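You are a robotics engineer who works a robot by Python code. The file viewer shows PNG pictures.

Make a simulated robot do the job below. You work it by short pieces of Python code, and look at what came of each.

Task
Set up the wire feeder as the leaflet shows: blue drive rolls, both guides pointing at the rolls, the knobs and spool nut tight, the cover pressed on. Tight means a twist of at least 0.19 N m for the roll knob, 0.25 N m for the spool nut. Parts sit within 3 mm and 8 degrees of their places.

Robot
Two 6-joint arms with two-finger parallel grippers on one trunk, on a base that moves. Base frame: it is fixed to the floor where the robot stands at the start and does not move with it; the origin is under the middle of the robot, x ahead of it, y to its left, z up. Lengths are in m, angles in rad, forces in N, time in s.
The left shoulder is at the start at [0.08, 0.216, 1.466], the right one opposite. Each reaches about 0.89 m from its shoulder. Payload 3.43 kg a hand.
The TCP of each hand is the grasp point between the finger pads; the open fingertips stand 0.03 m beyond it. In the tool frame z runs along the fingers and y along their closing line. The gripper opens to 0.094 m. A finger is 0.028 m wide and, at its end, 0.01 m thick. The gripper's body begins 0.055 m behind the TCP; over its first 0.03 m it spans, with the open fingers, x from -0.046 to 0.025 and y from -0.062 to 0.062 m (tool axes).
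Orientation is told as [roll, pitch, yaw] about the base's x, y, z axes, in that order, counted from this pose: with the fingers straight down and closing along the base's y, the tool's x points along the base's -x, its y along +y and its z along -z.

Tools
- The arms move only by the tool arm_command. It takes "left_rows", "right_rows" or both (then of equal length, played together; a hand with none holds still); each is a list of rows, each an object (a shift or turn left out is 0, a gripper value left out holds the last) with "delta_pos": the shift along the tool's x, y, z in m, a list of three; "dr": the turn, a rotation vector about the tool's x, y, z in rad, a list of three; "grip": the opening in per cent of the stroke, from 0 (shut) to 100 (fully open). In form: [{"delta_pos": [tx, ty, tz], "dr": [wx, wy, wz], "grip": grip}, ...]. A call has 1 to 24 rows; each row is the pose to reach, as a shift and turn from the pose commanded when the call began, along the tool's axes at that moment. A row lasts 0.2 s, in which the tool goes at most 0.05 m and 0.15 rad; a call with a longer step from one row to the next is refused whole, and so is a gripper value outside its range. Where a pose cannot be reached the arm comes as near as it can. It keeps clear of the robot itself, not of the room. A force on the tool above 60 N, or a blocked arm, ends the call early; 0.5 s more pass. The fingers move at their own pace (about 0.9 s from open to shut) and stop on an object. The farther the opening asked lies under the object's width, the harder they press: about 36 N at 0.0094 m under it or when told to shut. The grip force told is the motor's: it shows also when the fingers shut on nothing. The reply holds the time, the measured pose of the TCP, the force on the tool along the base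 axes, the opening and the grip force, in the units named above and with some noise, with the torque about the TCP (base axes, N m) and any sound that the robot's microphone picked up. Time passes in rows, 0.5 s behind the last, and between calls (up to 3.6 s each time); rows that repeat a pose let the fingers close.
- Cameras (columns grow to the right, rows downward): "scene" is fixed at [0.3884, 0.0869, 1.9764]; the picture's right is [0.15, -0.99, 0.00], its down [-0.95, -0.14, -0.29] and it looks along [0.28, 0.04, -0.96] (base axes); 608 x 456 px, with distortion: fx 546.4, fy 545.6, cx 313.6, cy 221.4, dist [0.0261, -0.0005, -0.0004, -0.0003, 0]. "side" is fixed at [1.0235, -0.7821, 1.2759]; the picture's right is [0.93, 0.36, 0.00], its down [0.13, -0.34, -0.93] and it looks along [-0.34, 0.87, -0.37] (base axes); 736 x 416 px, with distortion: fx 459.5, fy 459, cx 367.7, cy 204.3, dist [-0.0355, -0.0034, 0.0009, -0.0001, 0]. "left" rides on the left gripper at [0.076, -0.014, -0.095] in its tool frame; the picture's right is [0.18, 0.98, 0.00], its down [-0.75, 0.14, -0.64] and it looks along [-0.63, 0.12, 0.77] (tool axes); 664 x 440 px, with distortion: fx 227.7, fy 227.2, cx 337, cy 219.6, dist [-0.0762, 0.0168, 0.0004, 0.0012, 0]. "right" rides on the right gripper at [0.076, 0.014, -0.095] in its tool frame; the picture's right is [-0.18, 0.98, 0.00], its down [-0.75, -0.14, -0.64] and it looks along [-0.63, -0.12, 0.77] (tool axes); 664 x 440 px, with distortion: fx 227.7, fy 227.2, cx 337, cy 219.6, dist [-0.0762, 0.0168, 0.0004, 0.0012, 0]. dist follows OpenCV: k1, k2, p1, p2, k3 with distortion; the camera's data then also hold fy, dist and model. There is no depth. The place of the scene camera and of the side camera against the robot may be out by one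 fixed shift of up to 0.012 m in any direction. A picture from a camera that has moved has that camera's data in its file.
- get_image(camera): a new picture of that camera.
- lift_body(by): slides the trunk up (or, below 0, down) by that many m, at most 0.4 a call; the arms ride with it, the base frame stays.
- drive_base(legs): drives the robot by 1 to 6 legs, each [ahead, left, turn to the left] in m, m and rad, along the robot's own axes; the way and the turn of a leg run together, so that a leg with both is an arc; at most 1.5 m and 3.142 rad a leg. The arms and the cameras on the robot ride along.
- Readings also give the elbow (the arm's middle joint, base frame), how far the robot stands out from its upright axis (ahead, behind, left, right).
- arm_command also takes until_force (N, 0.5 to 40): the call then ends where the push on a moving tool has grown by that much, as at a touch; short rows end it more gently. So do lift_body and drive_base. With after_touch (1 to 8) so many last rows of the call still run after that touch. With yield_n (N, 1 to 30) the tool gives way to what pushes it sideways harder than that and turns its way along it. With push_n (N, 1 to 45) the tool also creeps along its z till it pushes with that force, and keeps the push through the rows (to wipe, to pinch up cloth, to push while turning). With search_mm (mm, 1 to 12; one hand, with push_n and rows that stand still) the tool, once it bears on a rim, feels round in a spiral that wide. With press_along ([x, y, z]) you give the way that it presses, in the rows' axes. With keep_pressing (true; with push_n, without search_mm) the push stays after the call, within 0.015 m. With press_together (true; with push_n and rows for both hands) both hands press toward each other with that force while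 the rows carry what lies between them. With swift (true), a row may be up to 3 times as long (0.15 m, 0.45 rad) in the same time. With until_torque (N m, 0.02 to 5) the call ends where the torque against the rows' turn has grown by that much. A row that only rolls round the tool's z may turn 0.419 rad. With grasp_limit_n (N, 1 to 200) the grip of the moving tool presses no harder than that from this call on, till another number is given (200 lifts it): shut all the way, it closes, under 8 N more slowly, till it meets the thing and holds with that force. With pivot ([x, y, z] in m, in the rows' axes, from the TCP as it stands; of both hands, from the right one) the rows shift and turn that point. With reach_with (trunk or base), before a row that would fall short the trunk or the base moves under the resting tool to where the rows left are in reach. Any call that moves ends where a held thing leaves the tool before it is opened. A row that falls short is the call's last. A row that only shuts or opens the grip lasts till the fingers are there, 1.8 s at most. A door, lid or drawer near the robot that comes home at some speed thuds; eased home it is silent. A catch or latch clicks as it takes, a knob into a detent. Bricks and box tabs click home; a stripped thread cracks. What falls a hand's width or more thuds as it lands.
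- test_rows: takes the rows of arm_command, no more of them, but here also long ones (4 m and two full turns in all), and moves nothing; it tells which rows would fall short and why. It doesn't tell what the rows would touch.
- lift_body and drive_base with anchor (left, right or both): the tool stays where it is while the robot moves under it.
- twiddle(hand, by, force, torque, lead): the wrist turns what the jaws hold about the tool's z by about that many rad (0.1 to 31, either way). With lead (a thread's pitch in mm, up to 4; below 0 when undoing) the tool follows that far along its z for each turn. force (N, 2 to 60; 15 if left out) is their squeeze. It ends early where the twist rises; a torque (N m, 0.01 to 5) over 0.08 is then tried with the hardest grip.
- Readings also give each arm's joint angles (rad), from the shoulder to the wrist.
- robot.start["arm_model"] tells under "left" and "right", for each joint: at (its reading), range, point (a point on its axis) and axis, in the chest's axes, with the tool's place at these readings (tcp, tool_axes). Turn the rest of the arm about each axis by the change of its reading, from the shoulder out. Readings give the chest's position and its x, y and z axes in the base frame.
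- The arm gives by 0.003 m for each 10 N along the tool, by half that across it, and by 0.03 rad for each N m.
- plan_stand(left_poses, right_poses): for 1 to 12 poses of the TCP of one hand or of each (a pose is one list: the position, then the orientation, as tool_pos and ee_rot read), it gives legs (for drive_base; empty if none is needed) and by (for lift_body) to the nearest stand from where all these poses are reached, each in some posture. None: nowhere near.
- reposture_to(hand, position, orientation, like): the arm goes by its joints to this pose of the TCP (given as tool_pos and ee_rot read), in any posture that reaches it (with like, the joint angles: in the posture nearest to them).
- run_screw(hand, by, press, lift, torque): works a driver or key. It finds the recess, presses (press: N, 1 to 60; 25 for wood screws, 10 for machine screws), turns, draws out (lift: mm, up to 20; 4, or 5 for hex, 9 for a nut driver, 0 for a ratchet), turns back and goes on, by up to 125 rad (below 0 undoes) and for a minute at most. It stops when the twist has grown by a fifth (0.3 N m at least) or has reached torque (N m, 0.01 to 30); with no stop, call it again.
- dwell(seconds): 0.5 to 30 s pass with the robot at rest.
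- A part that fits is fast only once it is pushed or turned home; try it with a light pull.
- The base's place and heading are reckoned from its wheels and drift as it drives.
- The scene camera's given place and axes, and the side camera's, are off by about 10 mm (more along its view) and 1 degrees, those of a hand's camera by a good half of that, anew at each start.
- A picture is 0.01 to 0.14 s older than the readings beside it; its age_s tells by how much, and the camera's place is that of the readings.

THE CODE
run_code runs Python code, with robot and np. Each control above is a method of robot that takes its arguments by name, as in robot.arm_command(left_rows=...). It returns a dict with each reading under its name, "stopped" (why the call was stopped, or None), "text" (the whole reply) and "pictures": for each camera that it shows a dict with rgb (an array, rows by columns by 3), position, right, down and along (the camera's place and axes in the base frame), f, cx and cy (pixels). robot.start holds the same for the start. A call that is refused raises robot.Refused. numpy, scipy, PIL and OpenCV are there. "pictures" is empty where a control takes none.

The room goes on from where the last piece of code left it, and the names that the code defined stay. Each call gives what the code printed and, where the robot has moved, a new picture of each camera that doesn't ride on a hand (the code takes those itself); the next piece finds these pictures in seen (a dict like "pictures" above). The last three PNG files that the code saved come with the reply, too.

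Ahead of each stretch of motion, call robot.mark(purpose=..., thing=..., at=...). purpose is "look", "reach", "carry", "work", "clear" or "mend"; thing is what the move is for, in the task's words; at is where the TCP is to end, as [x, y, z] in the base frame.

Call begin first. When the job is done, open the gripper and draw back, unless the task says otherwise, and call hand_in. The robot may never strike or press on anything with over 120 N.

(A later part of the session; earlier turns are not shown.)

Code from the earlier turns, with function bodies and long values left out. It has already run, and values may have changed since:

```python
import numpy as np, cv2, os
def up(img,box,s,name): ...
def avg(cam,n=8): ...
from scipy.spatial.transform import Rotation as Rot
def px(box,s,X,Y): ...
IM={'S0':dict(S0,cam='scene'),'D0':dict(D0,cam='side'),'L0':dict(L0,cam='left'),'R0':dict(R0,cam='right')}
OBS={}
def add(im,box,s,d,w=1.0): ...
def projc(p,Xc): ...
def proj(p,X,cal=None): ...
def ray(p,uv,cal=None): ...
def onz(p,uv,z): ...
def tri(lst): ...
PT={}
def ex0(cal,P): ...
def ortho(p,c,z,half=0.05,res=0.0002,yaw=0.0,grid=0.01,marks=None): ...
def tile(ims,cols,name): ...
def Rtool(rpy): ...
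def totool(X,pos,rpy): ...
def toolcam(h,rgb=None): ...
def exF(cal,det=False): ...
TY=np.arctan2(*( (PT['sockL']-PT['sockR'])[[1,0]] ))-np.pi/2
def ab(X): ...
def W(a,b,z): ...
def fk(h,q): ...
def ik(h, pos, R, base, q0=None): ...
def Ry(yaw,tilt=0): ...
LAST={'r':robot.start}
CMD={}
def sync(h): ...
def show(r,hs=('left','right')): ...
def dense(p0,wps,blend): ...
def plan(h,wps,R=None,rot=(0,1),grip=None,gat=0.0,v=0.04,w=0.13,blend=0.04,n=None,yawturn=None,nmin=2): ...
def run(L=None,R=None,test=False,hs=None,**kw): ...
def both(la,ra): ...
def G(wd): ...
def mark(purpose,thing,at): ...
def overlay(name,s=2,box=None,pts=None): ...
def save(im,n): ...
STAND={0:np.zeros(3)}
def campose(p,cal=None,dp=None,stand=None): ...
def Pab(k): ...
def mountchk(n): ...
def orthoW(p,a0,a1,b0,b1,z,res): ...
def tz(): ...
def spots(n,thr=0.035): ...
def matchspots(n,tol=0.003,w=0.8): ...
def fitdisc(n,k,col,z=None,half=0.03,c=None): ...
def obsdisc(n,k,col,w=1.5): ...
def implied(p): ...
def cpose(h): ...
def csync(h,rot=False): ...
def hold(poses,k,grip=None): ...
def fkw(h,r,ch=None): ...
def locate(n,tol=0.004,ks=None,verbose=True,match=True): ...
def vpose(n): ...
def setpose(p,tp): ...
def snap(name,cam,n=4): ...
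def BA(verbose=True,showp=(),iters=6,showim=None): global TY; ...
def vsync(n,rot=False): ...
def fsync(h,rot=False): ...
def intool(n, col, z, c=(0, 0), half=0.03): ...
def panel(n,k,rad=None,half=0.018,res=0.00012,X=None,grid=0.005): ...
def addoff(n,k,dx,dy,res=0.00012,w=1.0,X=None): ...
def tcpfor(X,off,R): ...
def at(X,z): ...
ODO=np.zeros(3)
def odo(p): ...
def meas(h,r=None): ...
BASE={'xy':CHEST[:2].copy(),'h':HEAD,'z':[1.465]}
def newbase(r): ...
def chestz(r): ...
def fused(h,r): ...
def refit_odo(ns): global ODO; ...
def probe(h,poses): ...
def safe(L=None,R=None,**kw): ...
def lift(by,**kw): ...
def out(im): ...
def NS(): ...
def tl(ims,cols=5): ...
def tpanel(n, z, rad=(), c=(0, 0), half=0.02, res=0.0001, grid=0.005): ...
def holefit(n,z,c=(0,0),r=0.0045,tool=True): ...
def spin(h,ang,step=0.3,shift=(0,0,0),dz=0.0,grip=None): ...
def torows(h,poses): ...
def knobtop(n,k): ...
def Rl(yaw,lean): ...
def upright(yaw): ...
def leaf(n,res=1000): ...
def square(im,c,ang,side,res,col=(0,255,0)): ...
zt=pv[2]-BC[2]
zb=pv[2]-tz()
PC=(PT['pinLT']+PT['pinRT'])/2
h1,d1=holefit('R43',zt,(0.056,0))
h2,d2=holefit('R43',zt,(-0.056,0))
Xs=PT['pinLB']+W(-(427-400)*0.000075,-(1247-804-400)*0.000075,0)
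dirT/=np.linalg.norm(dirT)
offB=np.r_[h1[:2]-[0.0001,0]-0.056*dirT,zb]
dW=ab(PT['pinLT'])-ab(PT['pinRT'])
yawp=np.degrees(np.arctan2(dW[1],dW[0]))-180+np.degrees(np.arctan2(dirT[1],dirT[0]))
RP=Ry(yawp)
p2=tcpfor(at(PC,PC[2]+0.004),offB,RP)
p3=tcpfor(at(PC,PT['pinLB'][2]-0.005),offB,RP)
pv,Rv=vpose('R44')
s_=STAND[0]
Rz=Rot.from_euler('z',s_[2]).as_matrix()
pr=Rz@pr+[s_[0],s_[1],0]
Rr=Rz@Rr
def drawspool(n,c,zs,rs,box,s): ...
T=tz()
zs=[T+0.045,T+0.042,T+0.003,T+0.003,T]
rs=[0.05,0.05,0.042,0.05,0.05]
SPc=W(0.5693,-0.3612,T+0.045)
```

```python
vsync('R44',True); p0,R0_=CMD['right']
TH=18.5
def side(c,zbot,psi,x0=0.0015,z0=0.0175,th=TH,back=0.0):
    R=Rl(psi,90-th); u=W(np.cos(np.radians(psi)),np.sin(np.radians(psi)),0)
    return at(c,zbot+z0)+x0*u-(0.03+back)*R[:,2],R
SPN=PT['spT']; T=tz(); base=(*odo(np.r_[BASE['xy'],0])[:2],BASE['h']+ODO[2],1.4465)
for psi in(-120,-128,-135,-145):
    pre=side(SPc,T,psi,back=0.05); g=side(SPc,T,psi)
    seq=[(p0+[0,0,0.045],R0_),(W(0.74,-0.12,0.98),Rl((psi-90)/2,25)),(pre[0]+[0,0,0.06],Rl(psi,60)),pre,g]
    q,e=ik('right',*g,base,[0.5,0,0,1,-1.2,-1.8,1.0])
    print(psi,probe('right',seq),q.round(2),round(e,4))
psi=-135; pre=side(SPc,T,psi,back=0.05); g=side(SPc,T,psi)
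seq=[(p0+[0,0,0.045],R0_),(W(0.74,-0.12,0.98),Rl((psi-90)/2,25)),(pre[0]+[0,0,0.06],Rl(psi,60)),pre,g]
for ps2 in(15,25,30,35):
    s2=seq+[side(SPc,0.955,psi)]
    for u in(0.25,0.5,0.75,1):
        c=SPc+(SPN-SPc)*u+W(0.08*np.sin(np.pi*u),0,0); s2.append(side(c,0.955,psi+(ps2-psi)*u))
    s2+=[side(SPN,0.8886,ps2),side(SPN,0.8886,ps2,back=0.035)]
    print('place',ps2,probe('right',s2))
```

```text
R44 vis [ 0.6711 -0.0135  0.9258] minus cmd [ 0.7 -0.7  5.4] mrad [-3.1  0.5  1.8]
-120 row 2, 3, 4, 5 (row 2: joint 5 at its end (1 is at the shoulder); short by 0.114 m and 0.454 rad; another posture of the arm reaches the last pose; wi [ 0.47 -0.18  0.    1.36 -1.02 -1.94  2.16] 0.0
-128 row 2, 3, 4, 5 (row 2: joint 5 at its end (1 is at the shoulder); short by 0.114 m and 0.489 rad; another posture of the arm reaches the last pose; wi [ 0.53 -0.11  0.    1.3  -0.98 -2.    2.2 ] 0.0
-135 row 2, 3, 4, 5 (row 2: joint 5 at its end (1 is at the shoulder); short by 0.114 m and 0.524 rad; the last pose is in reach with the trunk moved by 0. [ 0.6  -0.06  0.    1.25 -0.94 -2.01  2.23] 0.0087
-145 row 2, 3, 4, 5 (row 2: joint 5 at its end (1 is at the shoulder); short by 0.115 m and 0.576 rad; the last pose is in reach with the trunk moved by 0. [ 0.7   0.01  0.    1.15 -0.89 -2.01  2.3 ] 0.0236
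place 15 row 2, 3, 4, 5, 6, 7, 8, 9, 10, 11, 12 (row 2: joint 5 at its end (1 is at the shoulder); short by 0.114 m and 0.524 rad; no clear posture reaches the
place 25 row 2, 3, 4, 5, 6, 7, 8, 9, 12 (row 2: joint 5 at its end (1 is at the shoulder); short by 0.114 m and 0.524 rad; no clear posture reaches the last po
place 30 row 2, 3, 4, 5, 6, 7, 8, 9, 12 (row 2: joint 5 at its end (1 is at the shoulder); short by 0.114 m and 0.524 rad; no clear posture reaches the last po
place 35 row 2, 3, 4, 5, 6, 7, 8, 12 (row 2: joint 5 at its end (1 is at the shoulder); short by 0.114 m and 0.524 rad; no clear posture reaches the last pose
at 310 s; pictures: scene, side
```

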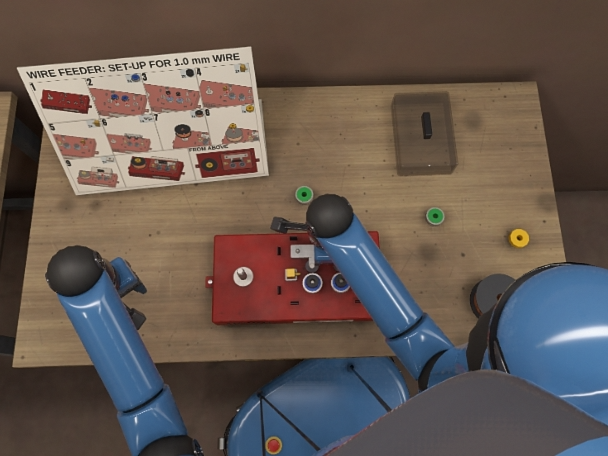

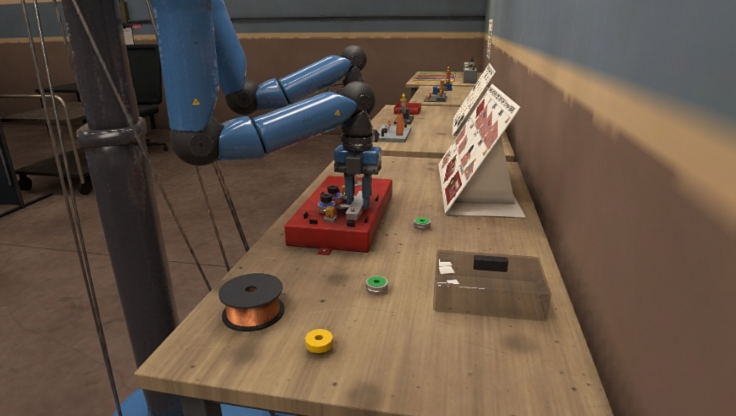

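```python
def aik(pos,R,A,B,H,Z):
    h=np.radians(H); Rb=Rot.from_euler('z',h).as_matrix(); tz_=ab(R[:,2]); wc=Rb.T@(ab(pos)-0.205*tz_-[A,B,Z]); tzl=Rb.T@tz_
    d=wc-[0.0797,-0.2156,0]; r_=np.hypot(d[0],d[1]); j1=-np.arctan2(d[1],d[0]); L=np.hypot(r_,d[2]); L1,L2=0.3641,0.3197
    Lc=min(L,L1+L2-1e-6); up_=np.arctan2(r_,-d[2])-np.arccos(np.clip((L1**2+Lc**2-L2**2)/(2*L1*Lc),-1,1)); bend=np.pi-np.arccos(np.clip((L1**2+L2**2-Lc**2)/(2*L1*L2),-1,1))
    j2=up_-0.102; j4=bend+0.218; e1=np.array([np.cos(j1),-np.sin(j1),0]); f=np.sin(j2+j4)*e1+[0,0,-np.cos(j2+j4)]
    j6=np.arccos(np.clip(f@tzl,-1,1)); el=np.array([0.0797,-0.2156,0])+L1*(np.sin(up_)*e1+[0,0,-np.cos(up_)])
    seg=el+np.linspace(0,1,12)[:,None]*(wc-el); rad=np.hypot(seg[:,0],seg[:,1])
    return dict(j1=j1,j2=j2,j4=j4,j6=j6,L=L,el=rad[0],fore=rad.min())
def margin(m): return min((2.007-m['j6'])/0.1,(m['j6']-0.25)/0.2,(2.566-m['j4'])/0.1,(1.8675-abs(m['j1']))/0.1,(0.683-m['L'])/0.015,(m['el']-0.183)/0.015,(m['fore']-0.175)/0.015)
COV=tri([(IM['S0'],px((290,80),5,686,218)),(IM['D0'],px((200,230),4,1164,110))]); print('handle top',ab(COV))
def poses(ps1,ps2):
    P=[side(SPc,T,ps1,back=0.045),side(SPc,T,ps1),side(SPc,T+0.04,ps1)]
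    for u in(0.2,0.4,0.6,0.8,1):
        c=SPc+(SPN-SPc)*u+W(0.05*np.sin(np.pi*u),0,0); P.append(side(c,0.955 if u>0.3 else 0.92,ps1+(ps2-ps1)*u))
    P+=[side(SPN,0.8886,ps2),side(SPN,0.8886,ps2,back=0.04)]
    Q=[(at(PT['nut'],0.872),Ry(0)),(at(SPN,0.995),Ry(0)),(at(SPN,0.965),Ry(0))]
    Cq=[(at(COV,0.912),Ry(0)),(at(COV,0.99),Ry(0)),(W(0.635,-0.013,1.02),Ry(0)),(W(0.635,-0.013,0.96),Ry(0))]
    return P,Q,Cq
from scipy.optimize import differential_evolution as de
def score(x,det=False,rng=None):
    A,B,H,Z,ps1,ps2=x; P,Q,Cq=poses(ps1,ps2)
    ms=[aik(*p,A,B,H,Z) for p in P]; s=min(margin(m) for m in ms)
    Zs=np.arange(1.36,1.509,0.018)
    sq=[max(margin(aik(*p,A,B,H,z)) for z in Zs) for p in Q+Cq]
    if det:
        for m in ms: print({k:round(float(v),3) for k,v in m.items()})
        for p in Q+Cq: print(ab(p[0]).round(2),[round(float(z),2) for z in Zs if margin(aik(*p,A,B,H,z))>0.3])
    return -min(s,min(sq))
for b1 in((-140,-100),(-60,100)):
    s=de(score,[(0.0,0.26),(-0.25,0.15),(-10,50),(1.25,1.508),b1,(-10,28)],maxiter=25,popsize=10,seed=1,polish=False); print(s.x.round(3),-s.fun); score(s.x,True)
```

```text
handle top [ 0.94392635 -0.24058565  0.91109999]
[ 2.0600e-01  1.3000e-02  4.0479e+01  1.4870e+00 -1.3715e+02  2.5861e+01] 0.6999579078283902
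{'j1': 0.933, 'j2': 0.218, 'j4': 0.801, 'j6': 1.862, 'L': 0.655, 'el': 0.341, 'fore': 0.341}
{'j1': 1.036, 'j2': 0.178, 'j4': 0.801, 'j6': 1.768, 'L': 0.655, 'el': 0.329, 'fore': 0.329}
{'j1': 1.036, 'j2': 0.082, 'j4': 1.081, 'j6': 1.861, 'L': 0.621, 'el': 0.296, 'fore': 0.296}
{'j1': 0.496, 'j2': -0.197, 'j4': 1.523, 'j6': 1.913, 'L': 0.544, 'el': 0.205, 'fore': 0.205}
{'j1': -0.048, 'j2': -0.331, 'j4': 1.747, 'j6': 1.928, 'L': 0.495, 'el': 0.22, 'fore': 0.22}
{'j1': -0.494, 'j2': -0.396, 'j4': 1.792, 'j6': 1.808, 'L': 0.484, 'el': 0.266, 'fore': 0.228}
{'j1': -0.768, 'j2': -0.46, 'j4': 1.831, 'j6': 1.527, 'L': 0.474, 'el': 0.305, 'fore': 0.21}
{'j1': -0.74, 'j2': -0.511, 'j4': 1.859, 'j6': 0.96, 'L': 0.467, 'el': 0.314, 'fore': 0.213}
{'j1': -0.74, 'j2': -0.433, 'j4': 1.587, 'j6': 0.927, 'L': 0.53, 'el': 0.296, 'fore': 0.213}
{'j1': -0.97, 'j2': -0.492, 'j4': 1.664, 'j6': 1.138, 'L': 0.513, 'el': 0.33, 'fore': 0.188}
[ 0.7  -0.43  0.87] [1.36, 1.38, 1.4, 1.41, 1.43, 1.45, 1.47, 1.49, 1.5]
[0.63 0.15 1.  ] [1.49, 1.5]
[0.63 0.15 0.96] [1.45, 1.47, 1.49, 1.5]
[ 0.94 -0.24  0.91] [1.36, 1.38, 1.4, 1.41, 1.43, 1.45, 1.47, 1.49, 1.5]
[ 0.94 -0.24  0.99] [1.38, 1.4, 1.41, 1.43, 1.45, 1.47, 1.49, 1.5]
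[ 0.64 -0.01  1.02] [1.5]
[ 0.64 -0.01  0.96] [1.45, 1.47, 1.49, 1.5]
[  0.134  -0.246  42.234   1.485 -30.613  25.506] 1.3574987241007852
{'j1': -0.802, 'j2': -0.452, 'j4': 1.465, 'j6': 1.792, 'L': 0.556, 'el': 0.305, 'fore': 0.207}
{'j1': -0.458, 'j2': -0.456, 'j4': 1.409, 'j6': 1.509, 'L': 0.567, 'el': 0.274, 'fore': 0.229}
{'j1': -0.458, 'j2': -0.527, 'j4': 1.601, 'j6': 1.551, 'L': 0.528, 'el': 0.287, 'fore': 0.229}
{'j1': -0.473, 'j2': -0.422, 'j4': 1.698, 'j6': 1.458, 'L': 0.506, 'el': 0.269, 'fore': 0.228}
{'j1': -0.488, 'j2': -0.288, 'j4': 1.721, 'j6': 1.335, 'L': 0.501, 'el': 0.248, 'fore': 0.228}
{'j1': -0.526, 'j2': -0.128, 'j4': 1.581, 'j6': 1.192, 'L': 0.532, 'el': 0.232, 'fore': 0.227}
{'j1': -0.578, 'j2': 0.032, 'j4': 1.41, 'j6': 1.052, 'L': 0.566, 'el': 0.224, 'fore': 0.224}
{'j1': -0.623, 'j2': 0.211, 'j4': 1.184, 'j6': 0.896, 'L': 0.606, 'el': 0.227, 'fore': 0.227}
{'j1': -0.623, 'j2': 0.321, 'j4': 0.796, 'j6': 0.852, 'L': 0.656, 'el': 0.238, 'fore': 0.238}
{'j1': -0.699, 'j2': 0.21, 'j4': 1.005, 'j6': 0.931, 'L': 0.632, 'el': 0.219, 'fore': 0.219}
[ 0.7  -0.43  0.87] [1.36, 1.38, 1.4, 1.41, 1.43, 1.45, 1.47, 1.49, 1.5]
[0.63 0.15 1.  ] [1.36, 1.38, 1.4, 1.41, 1.43, 1.45, 1.47, 1.49, 1.5]
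[0.63 0.15 0.96] [1.36, 1.38, 1.4, 1.41, 1.43, 1.45, 1.47, 1.49, 1.5]
[ 0.94 -0.24  0.91] [1.36, 1.38, 1.4]
[ 0.94 -0.24  0.99] [1.36, 1.38, 1.4, 1.41, 1.43, 1.45, 1.47]
[ 0.64 -0.01  1.02] [1.47, 1.49, 1.5]
[ 0.64 -0.01  0.96] [1.41, 1.43, 1.45, 1.47, 1.49, 1.5]
at 310 s; pictures: none, as the robot has not moved
```

```python
for x in [(0.15,-0.25,40,1.485,-35,20),(0.14,-0.25,40,1.47,-30,20),(0.14,-0.25,35,1.4465,-30,20),(0.13,-0.26,30,1.4465,-30,20),(0.15,-0.27,40,1.4465,-35,22)]:
    print(x,round(-score(x),2))
score((0.14,-0.26,38,1.4465,-33,20),True)
```

```text
(0.15, -0.25, 40, 1.485, -35, 20) 0.65
(0.14, -0.25, 40, 1.47, -30, 20) 1.32
(0.14, -0.25, 35, 1.4465, -30, 20) 0.47
(0.13, -0.26, 30, 1.4465, -30, 20) -1.26
(0.15, -0.27, 40, 1.4465, -35, 22) 0.58
{'j1': -0.832, 'j2': -0.422, 'j4': 1.596, 'j6': 1.872, 'L': 0.529, 'el': 0.3, 'fore': 0.204}
{'j1': -0.577, 'j2': -0.439, 'j4': 1.553, 'j6': 1.638, 'L': 0.538, 'el': 0.282, 'fore': 0.224}
{'j1': -0.577, 'j2': -0.494, 'j4': 1.726, 'j6': 1.683, 'L': 0.499, 'el': 0.294, 'fore': 0.224}
{'j1': -0.583, 'j2': -0.354, 'j4': 1.782, 'j6': 1.587, 'L': 0.486, 'el': 0.266, 'fore': 0.224}
{'j1': -0.596, 'j2': -0.194, 'j4': 1.765, 'j6': 1.471, 'L': 0.49, 'el': 0.24, 'fore': 0.223}
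{'j1': -0.633, 'j2': -0.025, 'j4': 1.598, 'j6': 1.332, 'L': 0.528, 'el': 0.224, 'fore': 0.221}
{'j1': -0.685, 'j2': 0.143, 'j4': 1.399, 'j6': 1.195, 'L': 0.569, 'el': 0.218, 'fore': 0.218}
{'j1': -0.731, 'j2': 0.331, 'j4': 1.138, 'j6': 1.041, 'L': 0.613, 'el': 0.224, 'fore': 0.224}
{'j1': -0.731, 'j2': 0.426, 'j4': 0.768, 'j6': 0.977, 'L': 0.658, 'el': 0.235, 'fore': 0.235}
{'j1': -0.805, 'j2': 0.328, 'j4': 0.967, 'j6': 1.064, 'L': 0.637, 'el': 0.213, 'fore': 0.213}
[ 0.7  -0.43  0.87] [1.36, 1.38, 1.4, 1.41, 1.43, 1.45, 1.47, 1.49, 1.5]
[0.63 0.15 1.  ] [1.36, 1.38, 1.4, 1.41, 1.43, 1.45, 1.47, 1.49]
[0.63 0.15 0.96] [1.36, 1.38, 1.4, 1.41, 1.43, 1.45, 1.47]
[ 0.94 -0.24  0.91] [1.36, 1.38]
[ 0.94 -0.24  0.99] [1.36, 1.38, 1.4, 1.41, 1.43, 1.45]
[ 0.64 -0.01  1.02] [1.47, 1.49, 1.5]
[ 0.64 -0.01  0.96] [1.41, 1.43, 1.45, 1.47, 1.49, 1.5]
at 310 s; pictures: none, as the robot has not moved
```

```python
p,R=CMD['right']; fsync('left',True)
mark('clear','pressure bar',at(p,0.974))
r=run(None,[(p,R,G(0.0315))])
Rp=plan('right',[at(p,0.974)],v=0.02,grip=100,gat=0.55); Lp=plan('left',[W(0.44,0.50,0.975)],Ry(55),v=0.045)
Rp=hold(Rp,max(0,len(Lp)-len(Rp)))
r=safe(Lp,Rp)
snap('R45','right'); locate('R45'); out(overlay('R45',pts=NS()))
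def legto(A,B,H):
    cur=odo(np.r_[BASE['xy'],0]); h0=BASE['h']+ODO[2]; th=TY+np.radians(H)-h0; d=Rot.from_euler('z',-h0).apply(W(A,B,0)-cur)[:2]
    V=np.array([[np.sin(th),-(1-np.cos(th))],[1-np.cos(th),np.sin(th)]])/th if abs(th)>1e-6 else np.eye(2)
    return [*map(float,np.linalg.solve(V,d)),float(th)]
print(legto(0.145,-0.255,39))
```

```text
t 310.6 stopped: None chest z 1.4465
  right ab [ 0.671  -0.0152  0.9256] rpy [ -0.2   0.2 -89.9] err [-0.  -1.8 -0.2] [0.32 0.17 0.06] F [0.5, 0.1, 0.4] T [-0.01, 0.01, 0.0] w 0.0314 0.0 q [-0.084, -0.162, 0.0, 1.998, 0.003, -1.836, 2.178]
  > right joints allow a turn about the tool's z of: [0.698, -5.061]
t 312.3 stopped: None chest z 1.4465
  left ab [0.4394 0.5013 0.975 ] rpy [ 0.2  0.  55.1] err [-0.6  1.3  0. ] [0.08 0.15 0.03] F [-0.9, 0.2, -0.2] T [0.04, -0.02, -0.03] w 0.0499 0.1 q [0.421, 0.11, 0.0, 1.861, -0.002, -1.97, 0.017]
  right ab [ 0.6729 -0.0146  0.9727] rpy [  0.   -0.1 -89.9] err [ 1.8 -1.2 -1.3] [ 0.12 -0.04  0.11] F [0.3, -0.4, -0.2] T [0.04, 0.02, -0.04] w 0.0937 0.2 q [-0.089, -0.129, 0.0, 2.119, 0.0, -1.99, 2.182]
  > left joints allow a turn about the tool's z of: [2.967, -2.967]
  > right joints allow a turn about the tool's z of: [0.698, -5.061]
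R45 matched 38 [-0.5 -2.2  0. ]
R45 dp [0.5 1.9 0.1 0.7 0.1 0.2] rms 0.25
[-0.21223557736562507, -0.12069238430943838, 0.16021566680327648]
at 312 s; pictures: scene, side, p046.png
```

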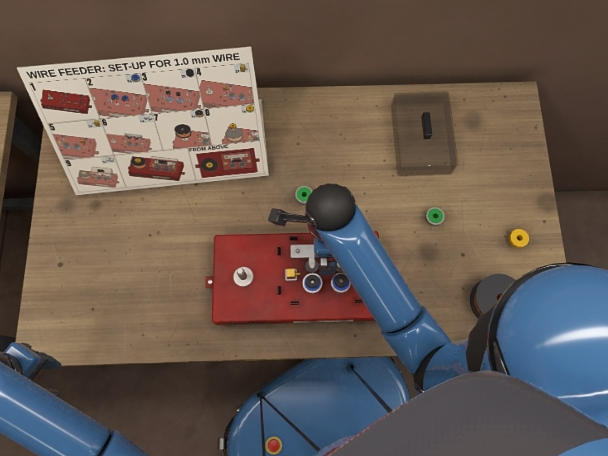

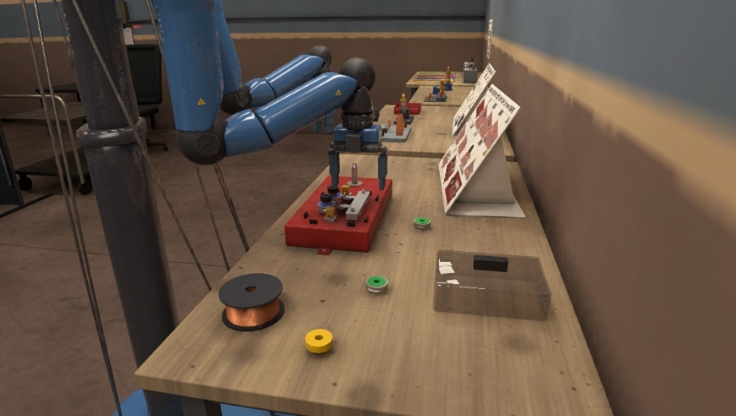

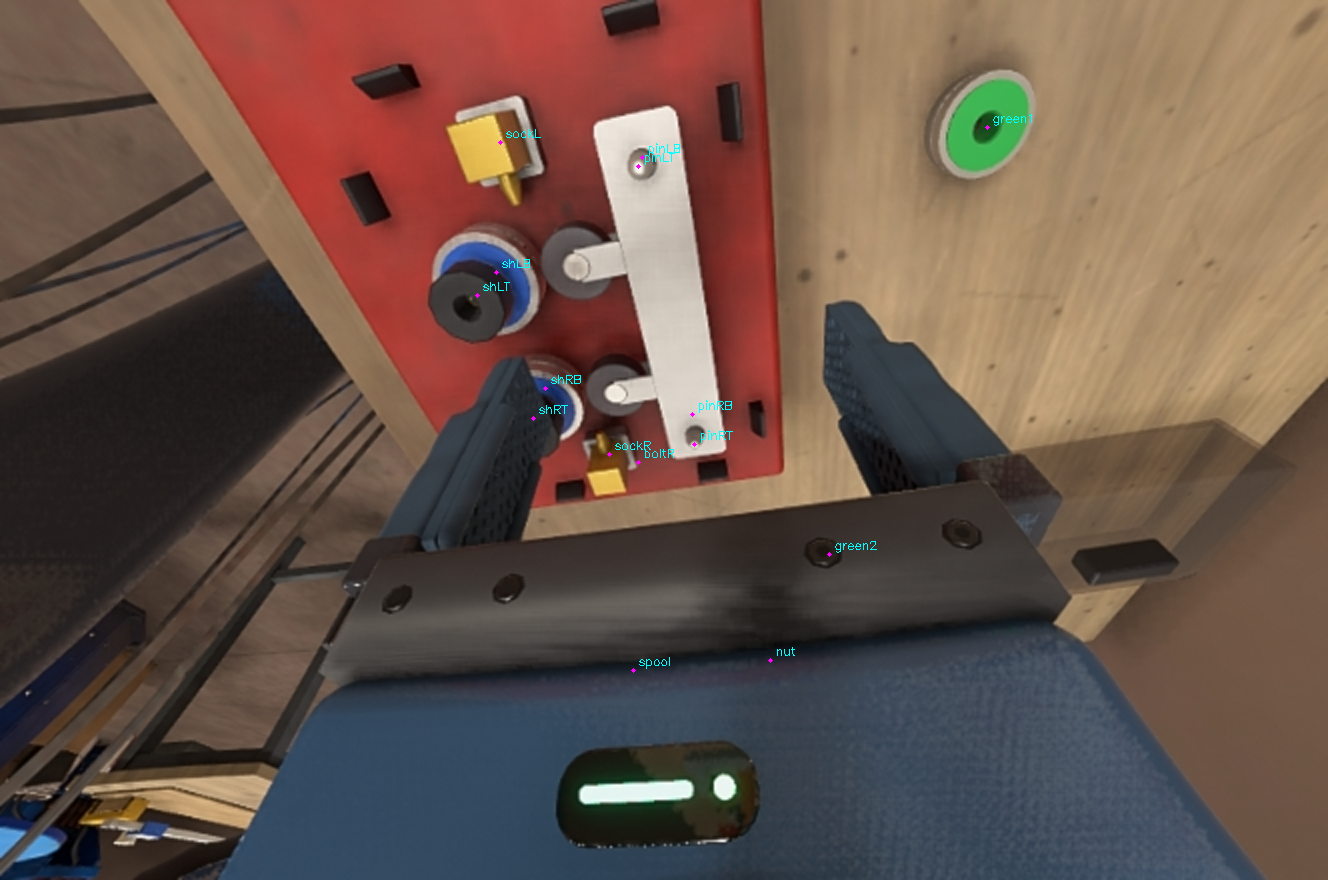

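```python
mark('reach','spool',W(0.555,-0.167,0.973))
r=robot.drive_base(legs=[legto(0.145,-0.255,39)])
LAST['r']=r; newbase(r); fsync('left',True); fsync('right',True); show(r); print(BASE,r['chest position'],r['robot x, y, heading'])
snap('R46','right'); snap('L46','left')
def coarse(n):
    sp=spots(n,0.025); C=np.array([s[0][:2] for s in sp]); XS=np.array([PT[k][:2] for k in PT if k.startswith('spot')]); best=(0,None)
    D_=XS[None]-C[:,None]; cand=D_[np.linalg.norm(D_,axis=2)<0.02]
    for d in cand:
        m=(np.linalg.norm(D_-d,axis=2).min(1)<0.002).sum()
        if m>best[0]: best=(m,d)
    print(n,len(sp),best); IM[n]['dp']=np.r_[best[1],0,0,0,0]; matchspots(n,0.003)
coarse('R46')
out(overlay('R46',pts=NS())); out(overlay('L46',pts=NS()))
```

```text
t 314.7 stopped: None chest z 1.4474
  left ab [0.2432 0.3074 0.9761] rpy [ 0.2 -0.1 64.5] err [-1.2 -0.5  0.3] [ 0.07 -0.01 -0.03] F [1.0, 0.2, 0.1] T [-0.01, -0.02, -0.01] w 0.0499 0.0 q [0.419, 0.11, 0.0, 1.862, -0.003, -1.972, 0.019]
  right ab [ 0.5561 -0.1621  0.9726] rpy [  0.1   0.1 -80.5] err [-0.6  0.2 -0.1] [ 0.06 -0.06  0.03] F [0.5, -1.2, 0.3] T [0.0, -0.01, 0.01] w 0.0937 0.0 q [-0.089, -0.131, 0.0, 2.119, 0.0, -1.988, 2.182]
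{'xy': array([ 0.18595, -0.2261 ]), 'h': np.float64(0.8424250488039683), 'z': [1.465]} [0.1847, -0.2268, 1.4474] [0.1872, -0.2254, 0.842]
R46 109 (np.int64(48), array([-0.00059141,  0.00069959]))
R46 matched 48 [-0.3  0.  -0. ]
at 315 s; pictures: scene, side, p047.png, p048.png
```

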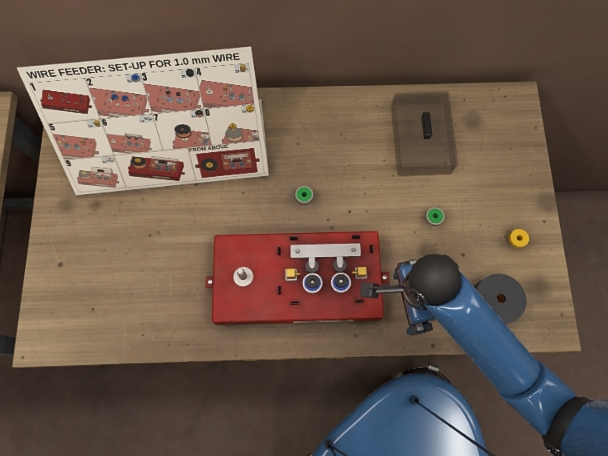

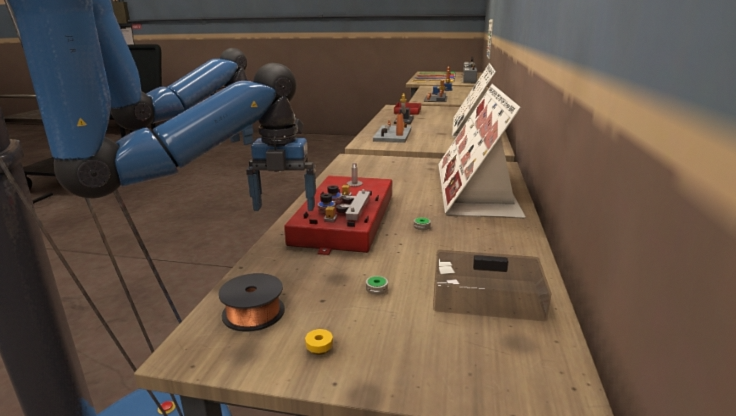

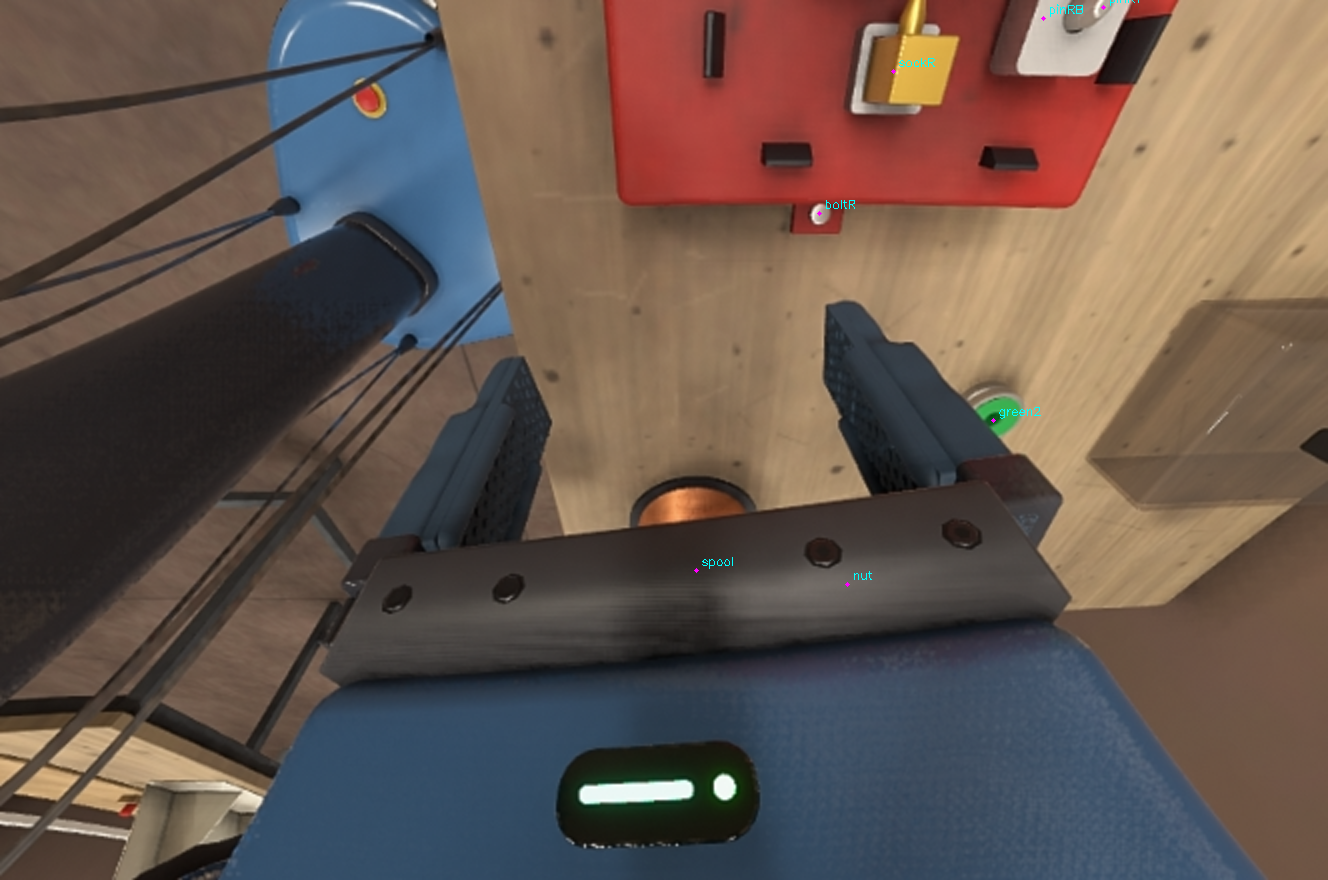

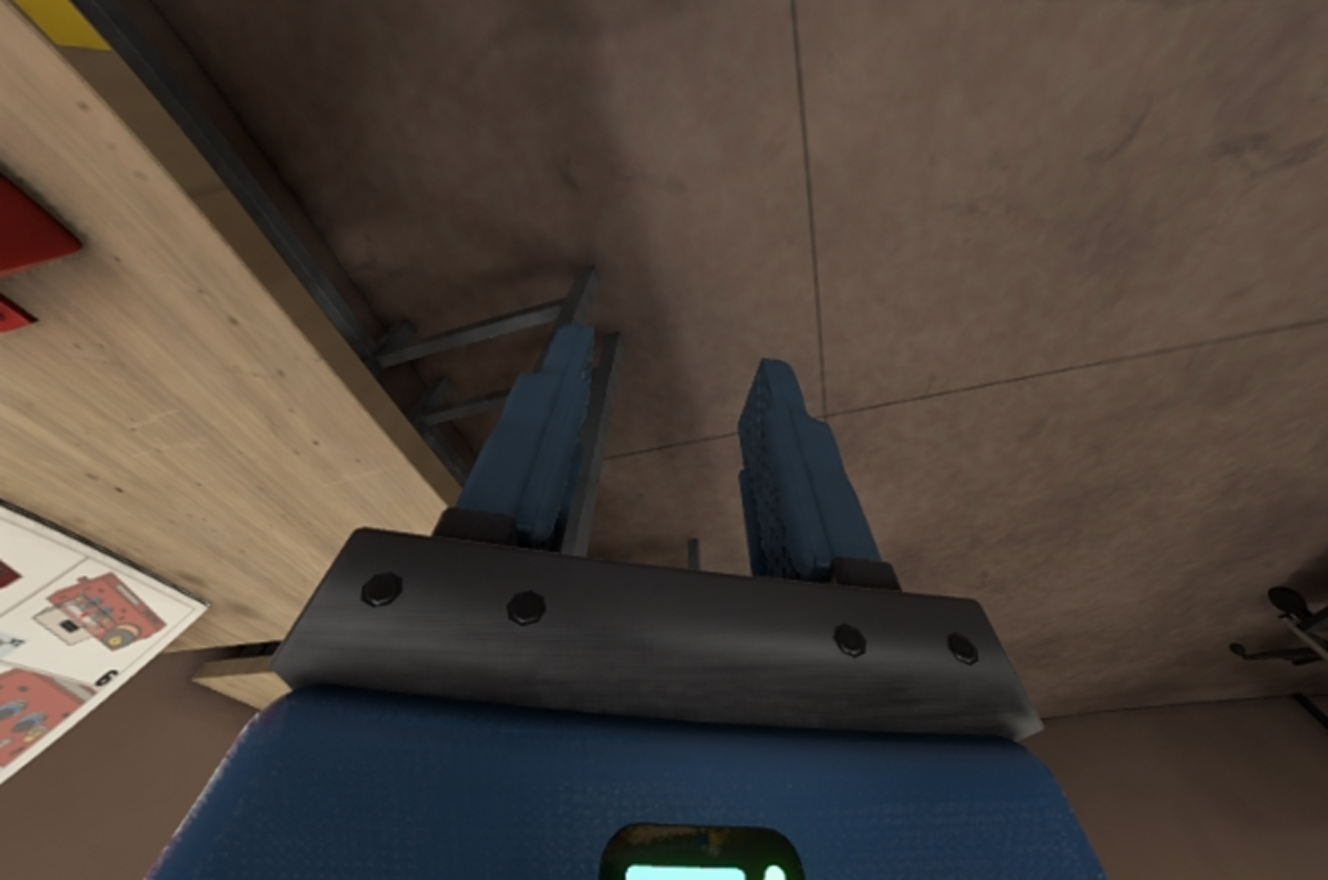

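```python
refit_odo(['R46']); vsync('R46',True)
def boxpts(x,y,z,n=5):
    g=np.stack(np.meshgrid(np.linspace(*x,n),np.linspace(*y,n),np.linspace(*z,n+4)),-1).reshape(-1,3); return g
def handpts(w=0.094):
    P={'tips':np.r_[boxpts((-.014,.014),(w/2,w/2+.01),(.011,.03)),boxpts((-.014,.014),(-w/2-.01,-w/2),(.011,.03))],
       'fing':np.r_[boxpts((-.016,.016),(w/2+.001,w/2+.018),(-.06,.011)),boxpts((-.016,.016),(-w/2-.018,-w/2-.001),(-.06,.011))],
       'motor':boxpts((-.046,0),(-.015,.015),(-.093,-.058)),'body':boxpts((-.025,.025),(-.068,.068),(-.10,-.055),7),'cam':boxpts((.06,.095),(-.005,.033),(-.115,-.078))}
    t=np.linspace(0,2*np.pi,16); P['wrist']=np.array([[.04*np.cos(a),.04*np.sin(a),z] for a in t for z in np.linspace(-.245,-.10,8)]); return P
def sdbox(X,lo,hi): d=np.maximum(np.array(lo)-X,X-np.array(hi)); return np.linalg.norm(np.maximum(d,0),axis=1)+np.minimum(d.max(1),0)
def sdcyl(X,c,r_,z0,z1): d=np.c_[np.hypot(X[:,0]-c[0],X[:,1]-c[1])-r_,np.maximum(z0-X[:,2],X[:,2]-z1)]; return np.linalg.norm(np.maximum(d,0),axis=1)+np.minimum(d.max(1),0)
ENV={'table':lambda X:sdbox(X,(0.463,-0.53,0.78),(1.087,0.61,T)),'box':lambda X:sdbox(X,(0.534,-0.124,T),(0.716,0.214,0.8875)),
     'guideL':lambda X:sdbox(X,(0.617,0.049,0.887),(0.633,0.065,0.9155)),'guideR':lambda X:sdbox(X,(0.617,-0.091,0.887),(0.633,-0.075,0.9155)),
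     'knobs':lambda X:np.minimum(sdcyl(X,(0.605,0.0146),0.013,0.887,0.927),sdcyl(X,(0.605,-0.041),0.013,0.887,0.927)),'bar':lambda X:sdbox(X,(0.657,-0.084,0.887),(0.683,0.057,0.914)),
     'clips':lambda X:np.min([sdbox(X,(a-da,b-db,0.887),(a+da,b+db,0.9)) for a,b,da,db in[(0.595,0.08,.008,.003),(0.675,0.08,.008,.003),(0.569,0.051,.003,.008),(0.701,0.051,.003,.008)]],0),
     'spindle':lambda X:sdcyl(X,(0.625,0.153),0.008,0.887,0.944),'nut':lambda X:sdcyl(X,(0.70,-0.426),0.021,T,0.857),'green2':lambda X:sdcyl(X,(0.754,-0.253),0.02,T,0.853)}
def spoolsd(c,zb): c=ab(c); return lambda X:np.min([sdcyl(X,c,0.05,zb,zb+.003),sdcyl(X,c,0.042,zb,zb+.045),sdcyl(X,c,0.05,zb+.042,zb+.045)],0)
def clear(poses,w=0.094,extra={},thr=0.012,held=None):
    HP=handpts(w); res={}
    if held is not None: HP['held']=held
    Rz=Rot.from_euler('z',-TY).as_matrix()
    for i,ps in enumerate(poses):
        for k,P in HP.items():
            X=(P@ps[1].T+ps[0])@Rz.T
            for e,f in {**ENV,**extra}.items():
                d=f(X).min()
                if d<thr and d<res.get((k,e),(9,))[0]: res[(k,e)]=(round(float(d),4),i)
    return res
PS1,PS2=-30,20
pre=side(SPc,T+0.004,PS1,back=0.045); g=side(SPc,T,PS1)
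P1=plan('right',[W(0.53,-0.25,0.975),pre[0]+[0,0,0.04]-0.012*pre[1][:,2],pre[0]],pre[1],rot=(0,0.8),blend=0.03,v=0.03)
print(len(P1),clear(P1,extra={'spool':spoolsd(SPc,T)},thr=0.02)); t=run(None,P1,test=True)
print('grasp',clear([g],extra={'spool':spoolsd(SPc,T)}))
seq=[(p,R) for p,R,_ in P1[::2]]+[pre,g,side(SPc,T+0.04,PS1)]
for u in(0.2,0.4,0.6,0.8,1): seq.append(side(SPc+(SPN-SPc)*u,0.955,PS1+(PS2-PS1)*u))
seq+=[side(SPN,0.8886,PS2),side(SPN,0.8886,PS2,back=0.045)]
print(probe('right',seq)); print('place',clear(seq[-2:]))
```

```text
ODO [-0.00094232 -0.00030184  0.00025596]
R46 matched 50 [ 0.1  0.  -0. ]
R46 dp [-0.1 -0.1  0.3  0.6 -0.   0.1] rms 0.51
R46 vis [ 0.5563 -0.162   0.9729] minus cmd [-0.4  0.4  0.2] mrad [ 0.6 -0.   1.6]
15 {('tips', 'spool'): (0.0105, 14)}
every row is in reach
grasp {('tips', 'table'): (0.0042, 0), ('tips', 'spool'): (0.0012, 0), ('fing', 'table'): (0.0084, 0), ('fing', 'spool'): (0.002, 0), ('cam', 'table'): (-0.0141, 0)}
ok
place {('tips', 'box'): (0.0053, 0), ('fing', 'box'): (0.0095, 0), ('fing', 'clips'): (0.0054, 0), ('body', 'clips'): (0.0094, 0), ('tips', 'clips'): (0.0071, 1)}
at 315 s; pictures: scene, side
```

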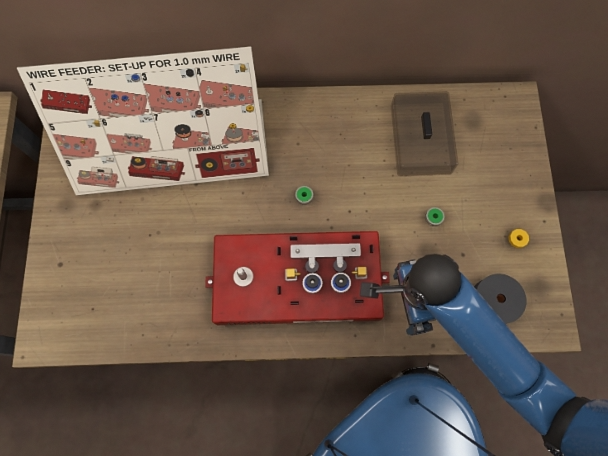

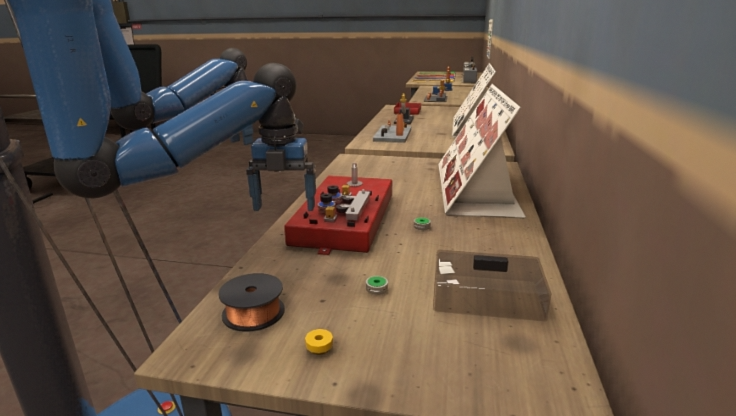

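```python
def side(c,zbot,psi,x0=0.0015,z0=0.0175,th=TH,back=0.0):
    R=Rl(psi,90-th)@np.diag([-1.,-1,1]); u=W(np.cos(np.radians(psi)),np.sin(np.radians(psi)),0)
    return at(c,zbot+z0)+x0*u-(0.03+back)*R[:,2],R
base=(*odo(np.r_[BASE['xy'],0])[:2],BASE['h']+ODO[2],1.447)
pre=side(SPc,T+0.004,PS1,back=0.045); g=side(SPc,T,PS1)
for nm,ps in(('pre',pre),('g',g),('hov',side(SPN,0.955,PS2)),('pl',side(SPN,0.8886,PS2))):
    q,e=ik('right',*ps,base,[-0.5,-0.3,0,1.5,-1.2,-1.5,-1.0]); print(nm,q.round(2),round(e,4))
print('grasp',clear([g],extra={'spool':spoolsd(SPc,T)})); print('place',clear([side(SPN,0.8886,PS2),side(SPN,0.8886,PS2,back=0.045)]))
# joint-space blend for the big turn, as a path of tool poses
q0=np.array(LAST['r']['right_joint angles']); q1,_=ik('right',pre[0]+[0,0,0.045]-0.012*pre[1][:,2],pre[1],base,[-0.5,-0.3,0,1.5,-1.2,-1.5,-1.0])
def fkb(q):
    p,R,_=fk('right',q); Rb=Rot.from_euler('z',base[2]).as_matrix(); return Rb@p+[base[0],base[1],base[3]],Rb@R
path=[fkb(q0+(q1-q0)*u) for u in np.linspace(0,1,31)]
print(q0,q1.round(2)); print('total turn',sum(Rot.from_matrix(a[1].T@b[1]).magnitude() for a,b in zip(path,path[1:])))
print(np.array([ab(p) for p,_ in path[::5]]).round(3)); print(clear(path,extra={'spool':spoolsd(SPc,T)},thr=0.04))
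```

```text
pre [-0.92 -0.49  0.    1.64 -1.02 -1.91 -0.96] 0.0
g [-0.62 -0.5   0.    1.58 -1.16 -1.64 -1.02] 0.0
hov [-0.73  0.29  0.    1.2  -1.25 -1.06 -1.66] 0.0
pl [-0.73  0.37  0.    0.86 -1.4  -1.   -1.36] 0.0
grasp {('tips', 'table'): (0.0042, 0), ('tips', 'spool'): (0.0012, 0), ('fing', 'table'): (0.0084, 0), ('fing', 'spool'): (0.002, 0), ('motor', 'table'): (0.0018, 0)}
place {('tips', 'box'): (0.0053, 0), ('fing', 'box'): (0.0095, 0), ('fing', 'clips'): (0.0054, 0), ('motor', 'box'): (0.0029, 0), ('body', 'clips'): (0.0094, 0), ('tips', 'clips'): (0.0071, 1)}
[-0.089 -0.131  0.     2.119  0.    -1.988  2.182] [-0.96 -0.54  0.    1.84 -1.05 -2.01 -1.08]
total turn 4.0354969707431305
[[ 0.557 -0.162  0.973]
 [ 0.526 -0.186  0.943]
 [ 0.504 -0.216  0.923]
 [ 0.491 -0.248  0.912]
 [ 0.488 -0.279  0.911]
 [ 0.494 -0.304  0.917]
 [ 0.504 -0.321  0.93 ]]
{('tips', 'box'): (0.0243, 6), ('fing', 'box'): (0.0249, 7), ('tips', 'table'): (0.0105, 19), ('fing', 'table'): (0.0196, 18), ('tips', 'spool'): (0.0288, 29)}
at 315 s; pictures: none, as the robot has not moved
```

```python
q1,_=ik('right',*pre,base,[-0.5,-0.3,0,1.5,-1.2,-1.5,-1.0]); Rz_=Rot.from_euler('z',-TY).as_matrix(); HPa=np.concatenate([P[::3] for P in handpts().values()]); sp_=spoolsd(SPc,T)
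def qpath(x,n):
    u=np.linspace(0,1,n)[:,None]; b=np.zeros(7); b[[0,1,3,4,5]]=x[:5]; c=np.zeros(7); c[[0,1,3,4,5]]=x[5:]
    return q0+(q1-q0)*u+np.sin(np.pi*u)*b+np.sin(2*np.pi*u)*c
def cost(x):
    Q=qpath(x,16); ps=[fkb(q) for q in Q]; c=0
    for u,(p,R),q in zip(np.linspace(0,1,16),ps,Q):
        X=(HPa@R.T+p)@Rz_.T; d=min(ENV['table'](X).min(),ENV['box'](X).min(),ENV['knobs'](X).min(),sp_(X).min())
        c+=300*max(0,min(0.035,0.012+0.15*(1-u))-d)+20*max(0,-q[5]-1.95)*(u>0.1)+50*max(0,-q[5]-1.995)
        m=aik(p,R,*ab(np.r_[base[:2],0])[:2],np.degrees(base[2]-TY),base[3]); c+=200*max(0,0.198-m['fore'])
    c+=sum(np.linalg.norm(a[0]-b[0]) for a,b in zip(ps,ps[1:]))*5+0.3*sum(Rot.from_matrix(a[1].T@b[1]).magnitude() for a,b in zip(ps,ps[1:]))
    return c
from scipy.optimize import minimize
s=minimize(cost,np.r_[0,0,0.05,0,0.1,np.zeros(5)],method='Powell',options=dict(maxfev=1500,xtol=1e-2,ftol=1e-3)); print(s.x.round(2),s.fun)
Q=qpath(s.x,201); path=[fkb(q) for q in Q]
e0=CMD['right'][0]-path[0][0]; path=[(p+e0*(1-i/200),R) for i,(p,R) in enumerate(path)]
C=np.r_[0,np.cumsum([Rot.from_matrix(a[1].T@b[1]).magnitude() for a,b in zip(path,path[1:])])]; print(C[-1])
print(np.array([ab(p) for p,_ in path[::25]]).round(3),Q[::25,5].round(2)); print(clear(path[::4],extra={'spool':sp_},thr=0.035))
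N=int(np.ceil(C[-1]/0.135)); idx=[int(np.argmin(np.abs(C-C[-1]*k/N))) for k in range(1,N+1)]; TURN=[(*path[i],None) for i in idx]; print(N)
print(probe('right',[(p,R) for p,R,_ in TURN[1::2]]+[pre,g]))
```

```text
[-0.35 -0.21 -0.11 -1.65  0.06 -0.13  0.09 -0.06  0.09  0.02] 4.971309969008889
5.363153690362494
[[ 0.556 -0.162  0.973]
 [ 0.564 -0.206  0.956]
 [ 0.568 -0.225  1.009]
 [ 0.542 -0.236  1.071]
 [ 0.511 -0.26   1.102]
 [ 0.503 -0.292  1.101]
 [ 0.523 -0.32   1.065]
 [ 0.54  -0.335  0.985]
 [ 0.509 -0.326  0.883]] [-1.99 -1.94 -1.91 -1.89 -1.89 -1.9  -1.91 -1.92 -1.91]
{('tips', 'spool'): (0.0034, 48), ('fing', 'spool'): (0.0098, 48), ('tips', 'table'): (0.0225, 50), ('motor', 'table'): (0.0212, 50), ('fing', 'table'): (0.0266, 50)}
40
ok
at 315 s; pictures: scene, side
```

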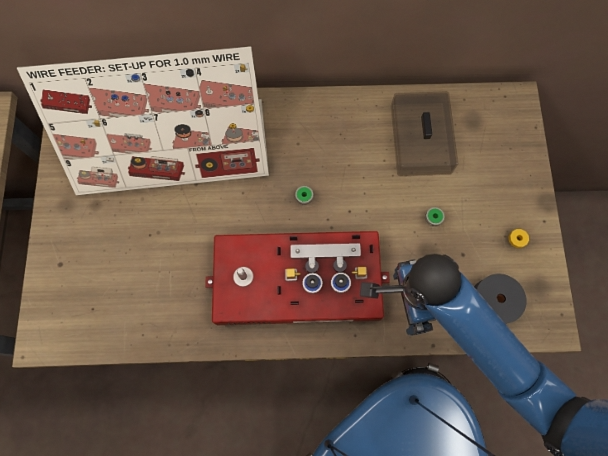

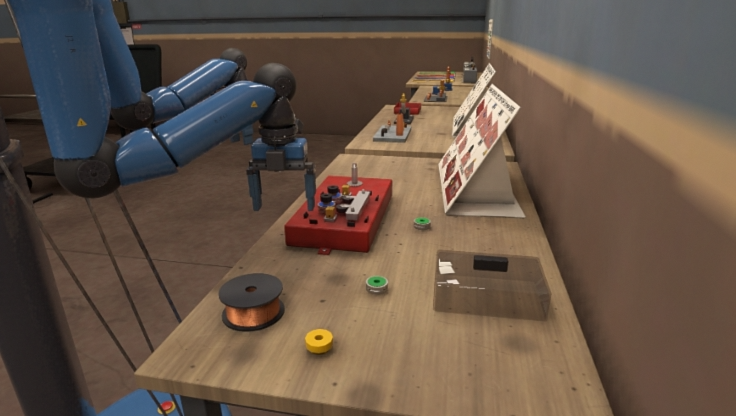

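```python
def cost(x):
    n=24; Q=qpath(x,n); ps=[fkb(q) for q in Q]; c=0
    for u,(p,R),q in zip(np.linspace(0,1,n),ps,Q):
        X=(HPa@R.T+p)@Rz_.T; d=min(ENV['table'](X).min(),ENV['box'](X).min(),ENV['knobs'](X).min(),sp_(X).min())
        c+=3000*max(0,min(0.028,0.012+0.12*(1-u))-d)**2*30+100*max(0,-q[5]-1.96)**2*(u>0.1)+2000*max(0,-q[5]-1.99)**2
        m=aik(p,R,*ab(np.r_[base[:2],0])[:2],np.degrees(base[2]-TY),base[3]); c+=20000*max(0,0.196-m['fore'])**2
    c+=sum(np.linalg.norm(a[0]-b[0]) for a,b in zip(ps,ps[1:]))*8+1.0*sum(Rot.from_matrix(a[1].T@b[1]).magnitude() for a,b in zip(ps,ps[1:]))+x@x
    return c
s=minimize(cost,np.r_[0,0,0.1,-0.1,0.05,np.zeros(5)],method='L-BFGS-B',bounds=[(-0.4,0.4)]*10,options=dict(maxiter=40,eps=1e-4)); print(s.x.round(2),s.fun)
Q=qpath(s.x,201); path=[fkb(q) for q in Q]
e0=CMD['right'][0]-path[0][0]; path=[(p+e0*(1-i/200),R) for i,(p,R) in enumerate(path)]
C=np.r_[0,np.cumsum([Rot.from_matrix(a[1].T@b[1]).magnitude() for a,b in zip(path,path[1:])])]; print(C[-1])
print(np.array([ab(p) for p,_ in path[::25]]).round(3),Q[::25,5].round(2)); print(clear(path[::4],extra={'spool':sp_},thr=0.035))
N=int(np.ceil(C[-1]/0.125)); idx=[int(np.argmin(np.abs(C-C[-1]*k/N))) for k in range(1,N+1)]; TURN=[(*path[i],None) for i in idx]; print(N)
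print(probe('right',[(p,R) for p,R,_ in TURN[1::2]]+[pre,g]))
```

```text
[ 0.09  0.02  0.21 -0.08 -0.    0.02  0.   -0.05  0.05  0.02] 5.915314969829559
4.098129021449572
[[ 0.556 -0.162  0.973]
 [ 0.552 -0.175  0.96 ]
 [ 0.548 -0.19   0.952]
 [ 0.543 -0.207  0.952]
 [ 0.536 -0.225  0.956]
 [ 0.528 -0.243  0.954]
 [ 0.518 -0.262  0.94 ]
 [ 0.51  -0.289  0.914]
 [ 0.509 -0.326  0.883]] [-1.99 -1.96 -1.95 -1.95 -1.96 -1.96 -1.96 -1.94 -1.91]
{('tips', 'box'): (0.0326, 14), ('tips', 'table'): (0.0215, 48), ('fing', 'table'): (0.0252, 47), ('tips', 'spool'): (0.0105, 50), ('fing', 'spool'): (0.0246, 50), ('motor', 'table'): (0.0212, 50)}
33
ok
at 315 s; pictures: scene, side
```

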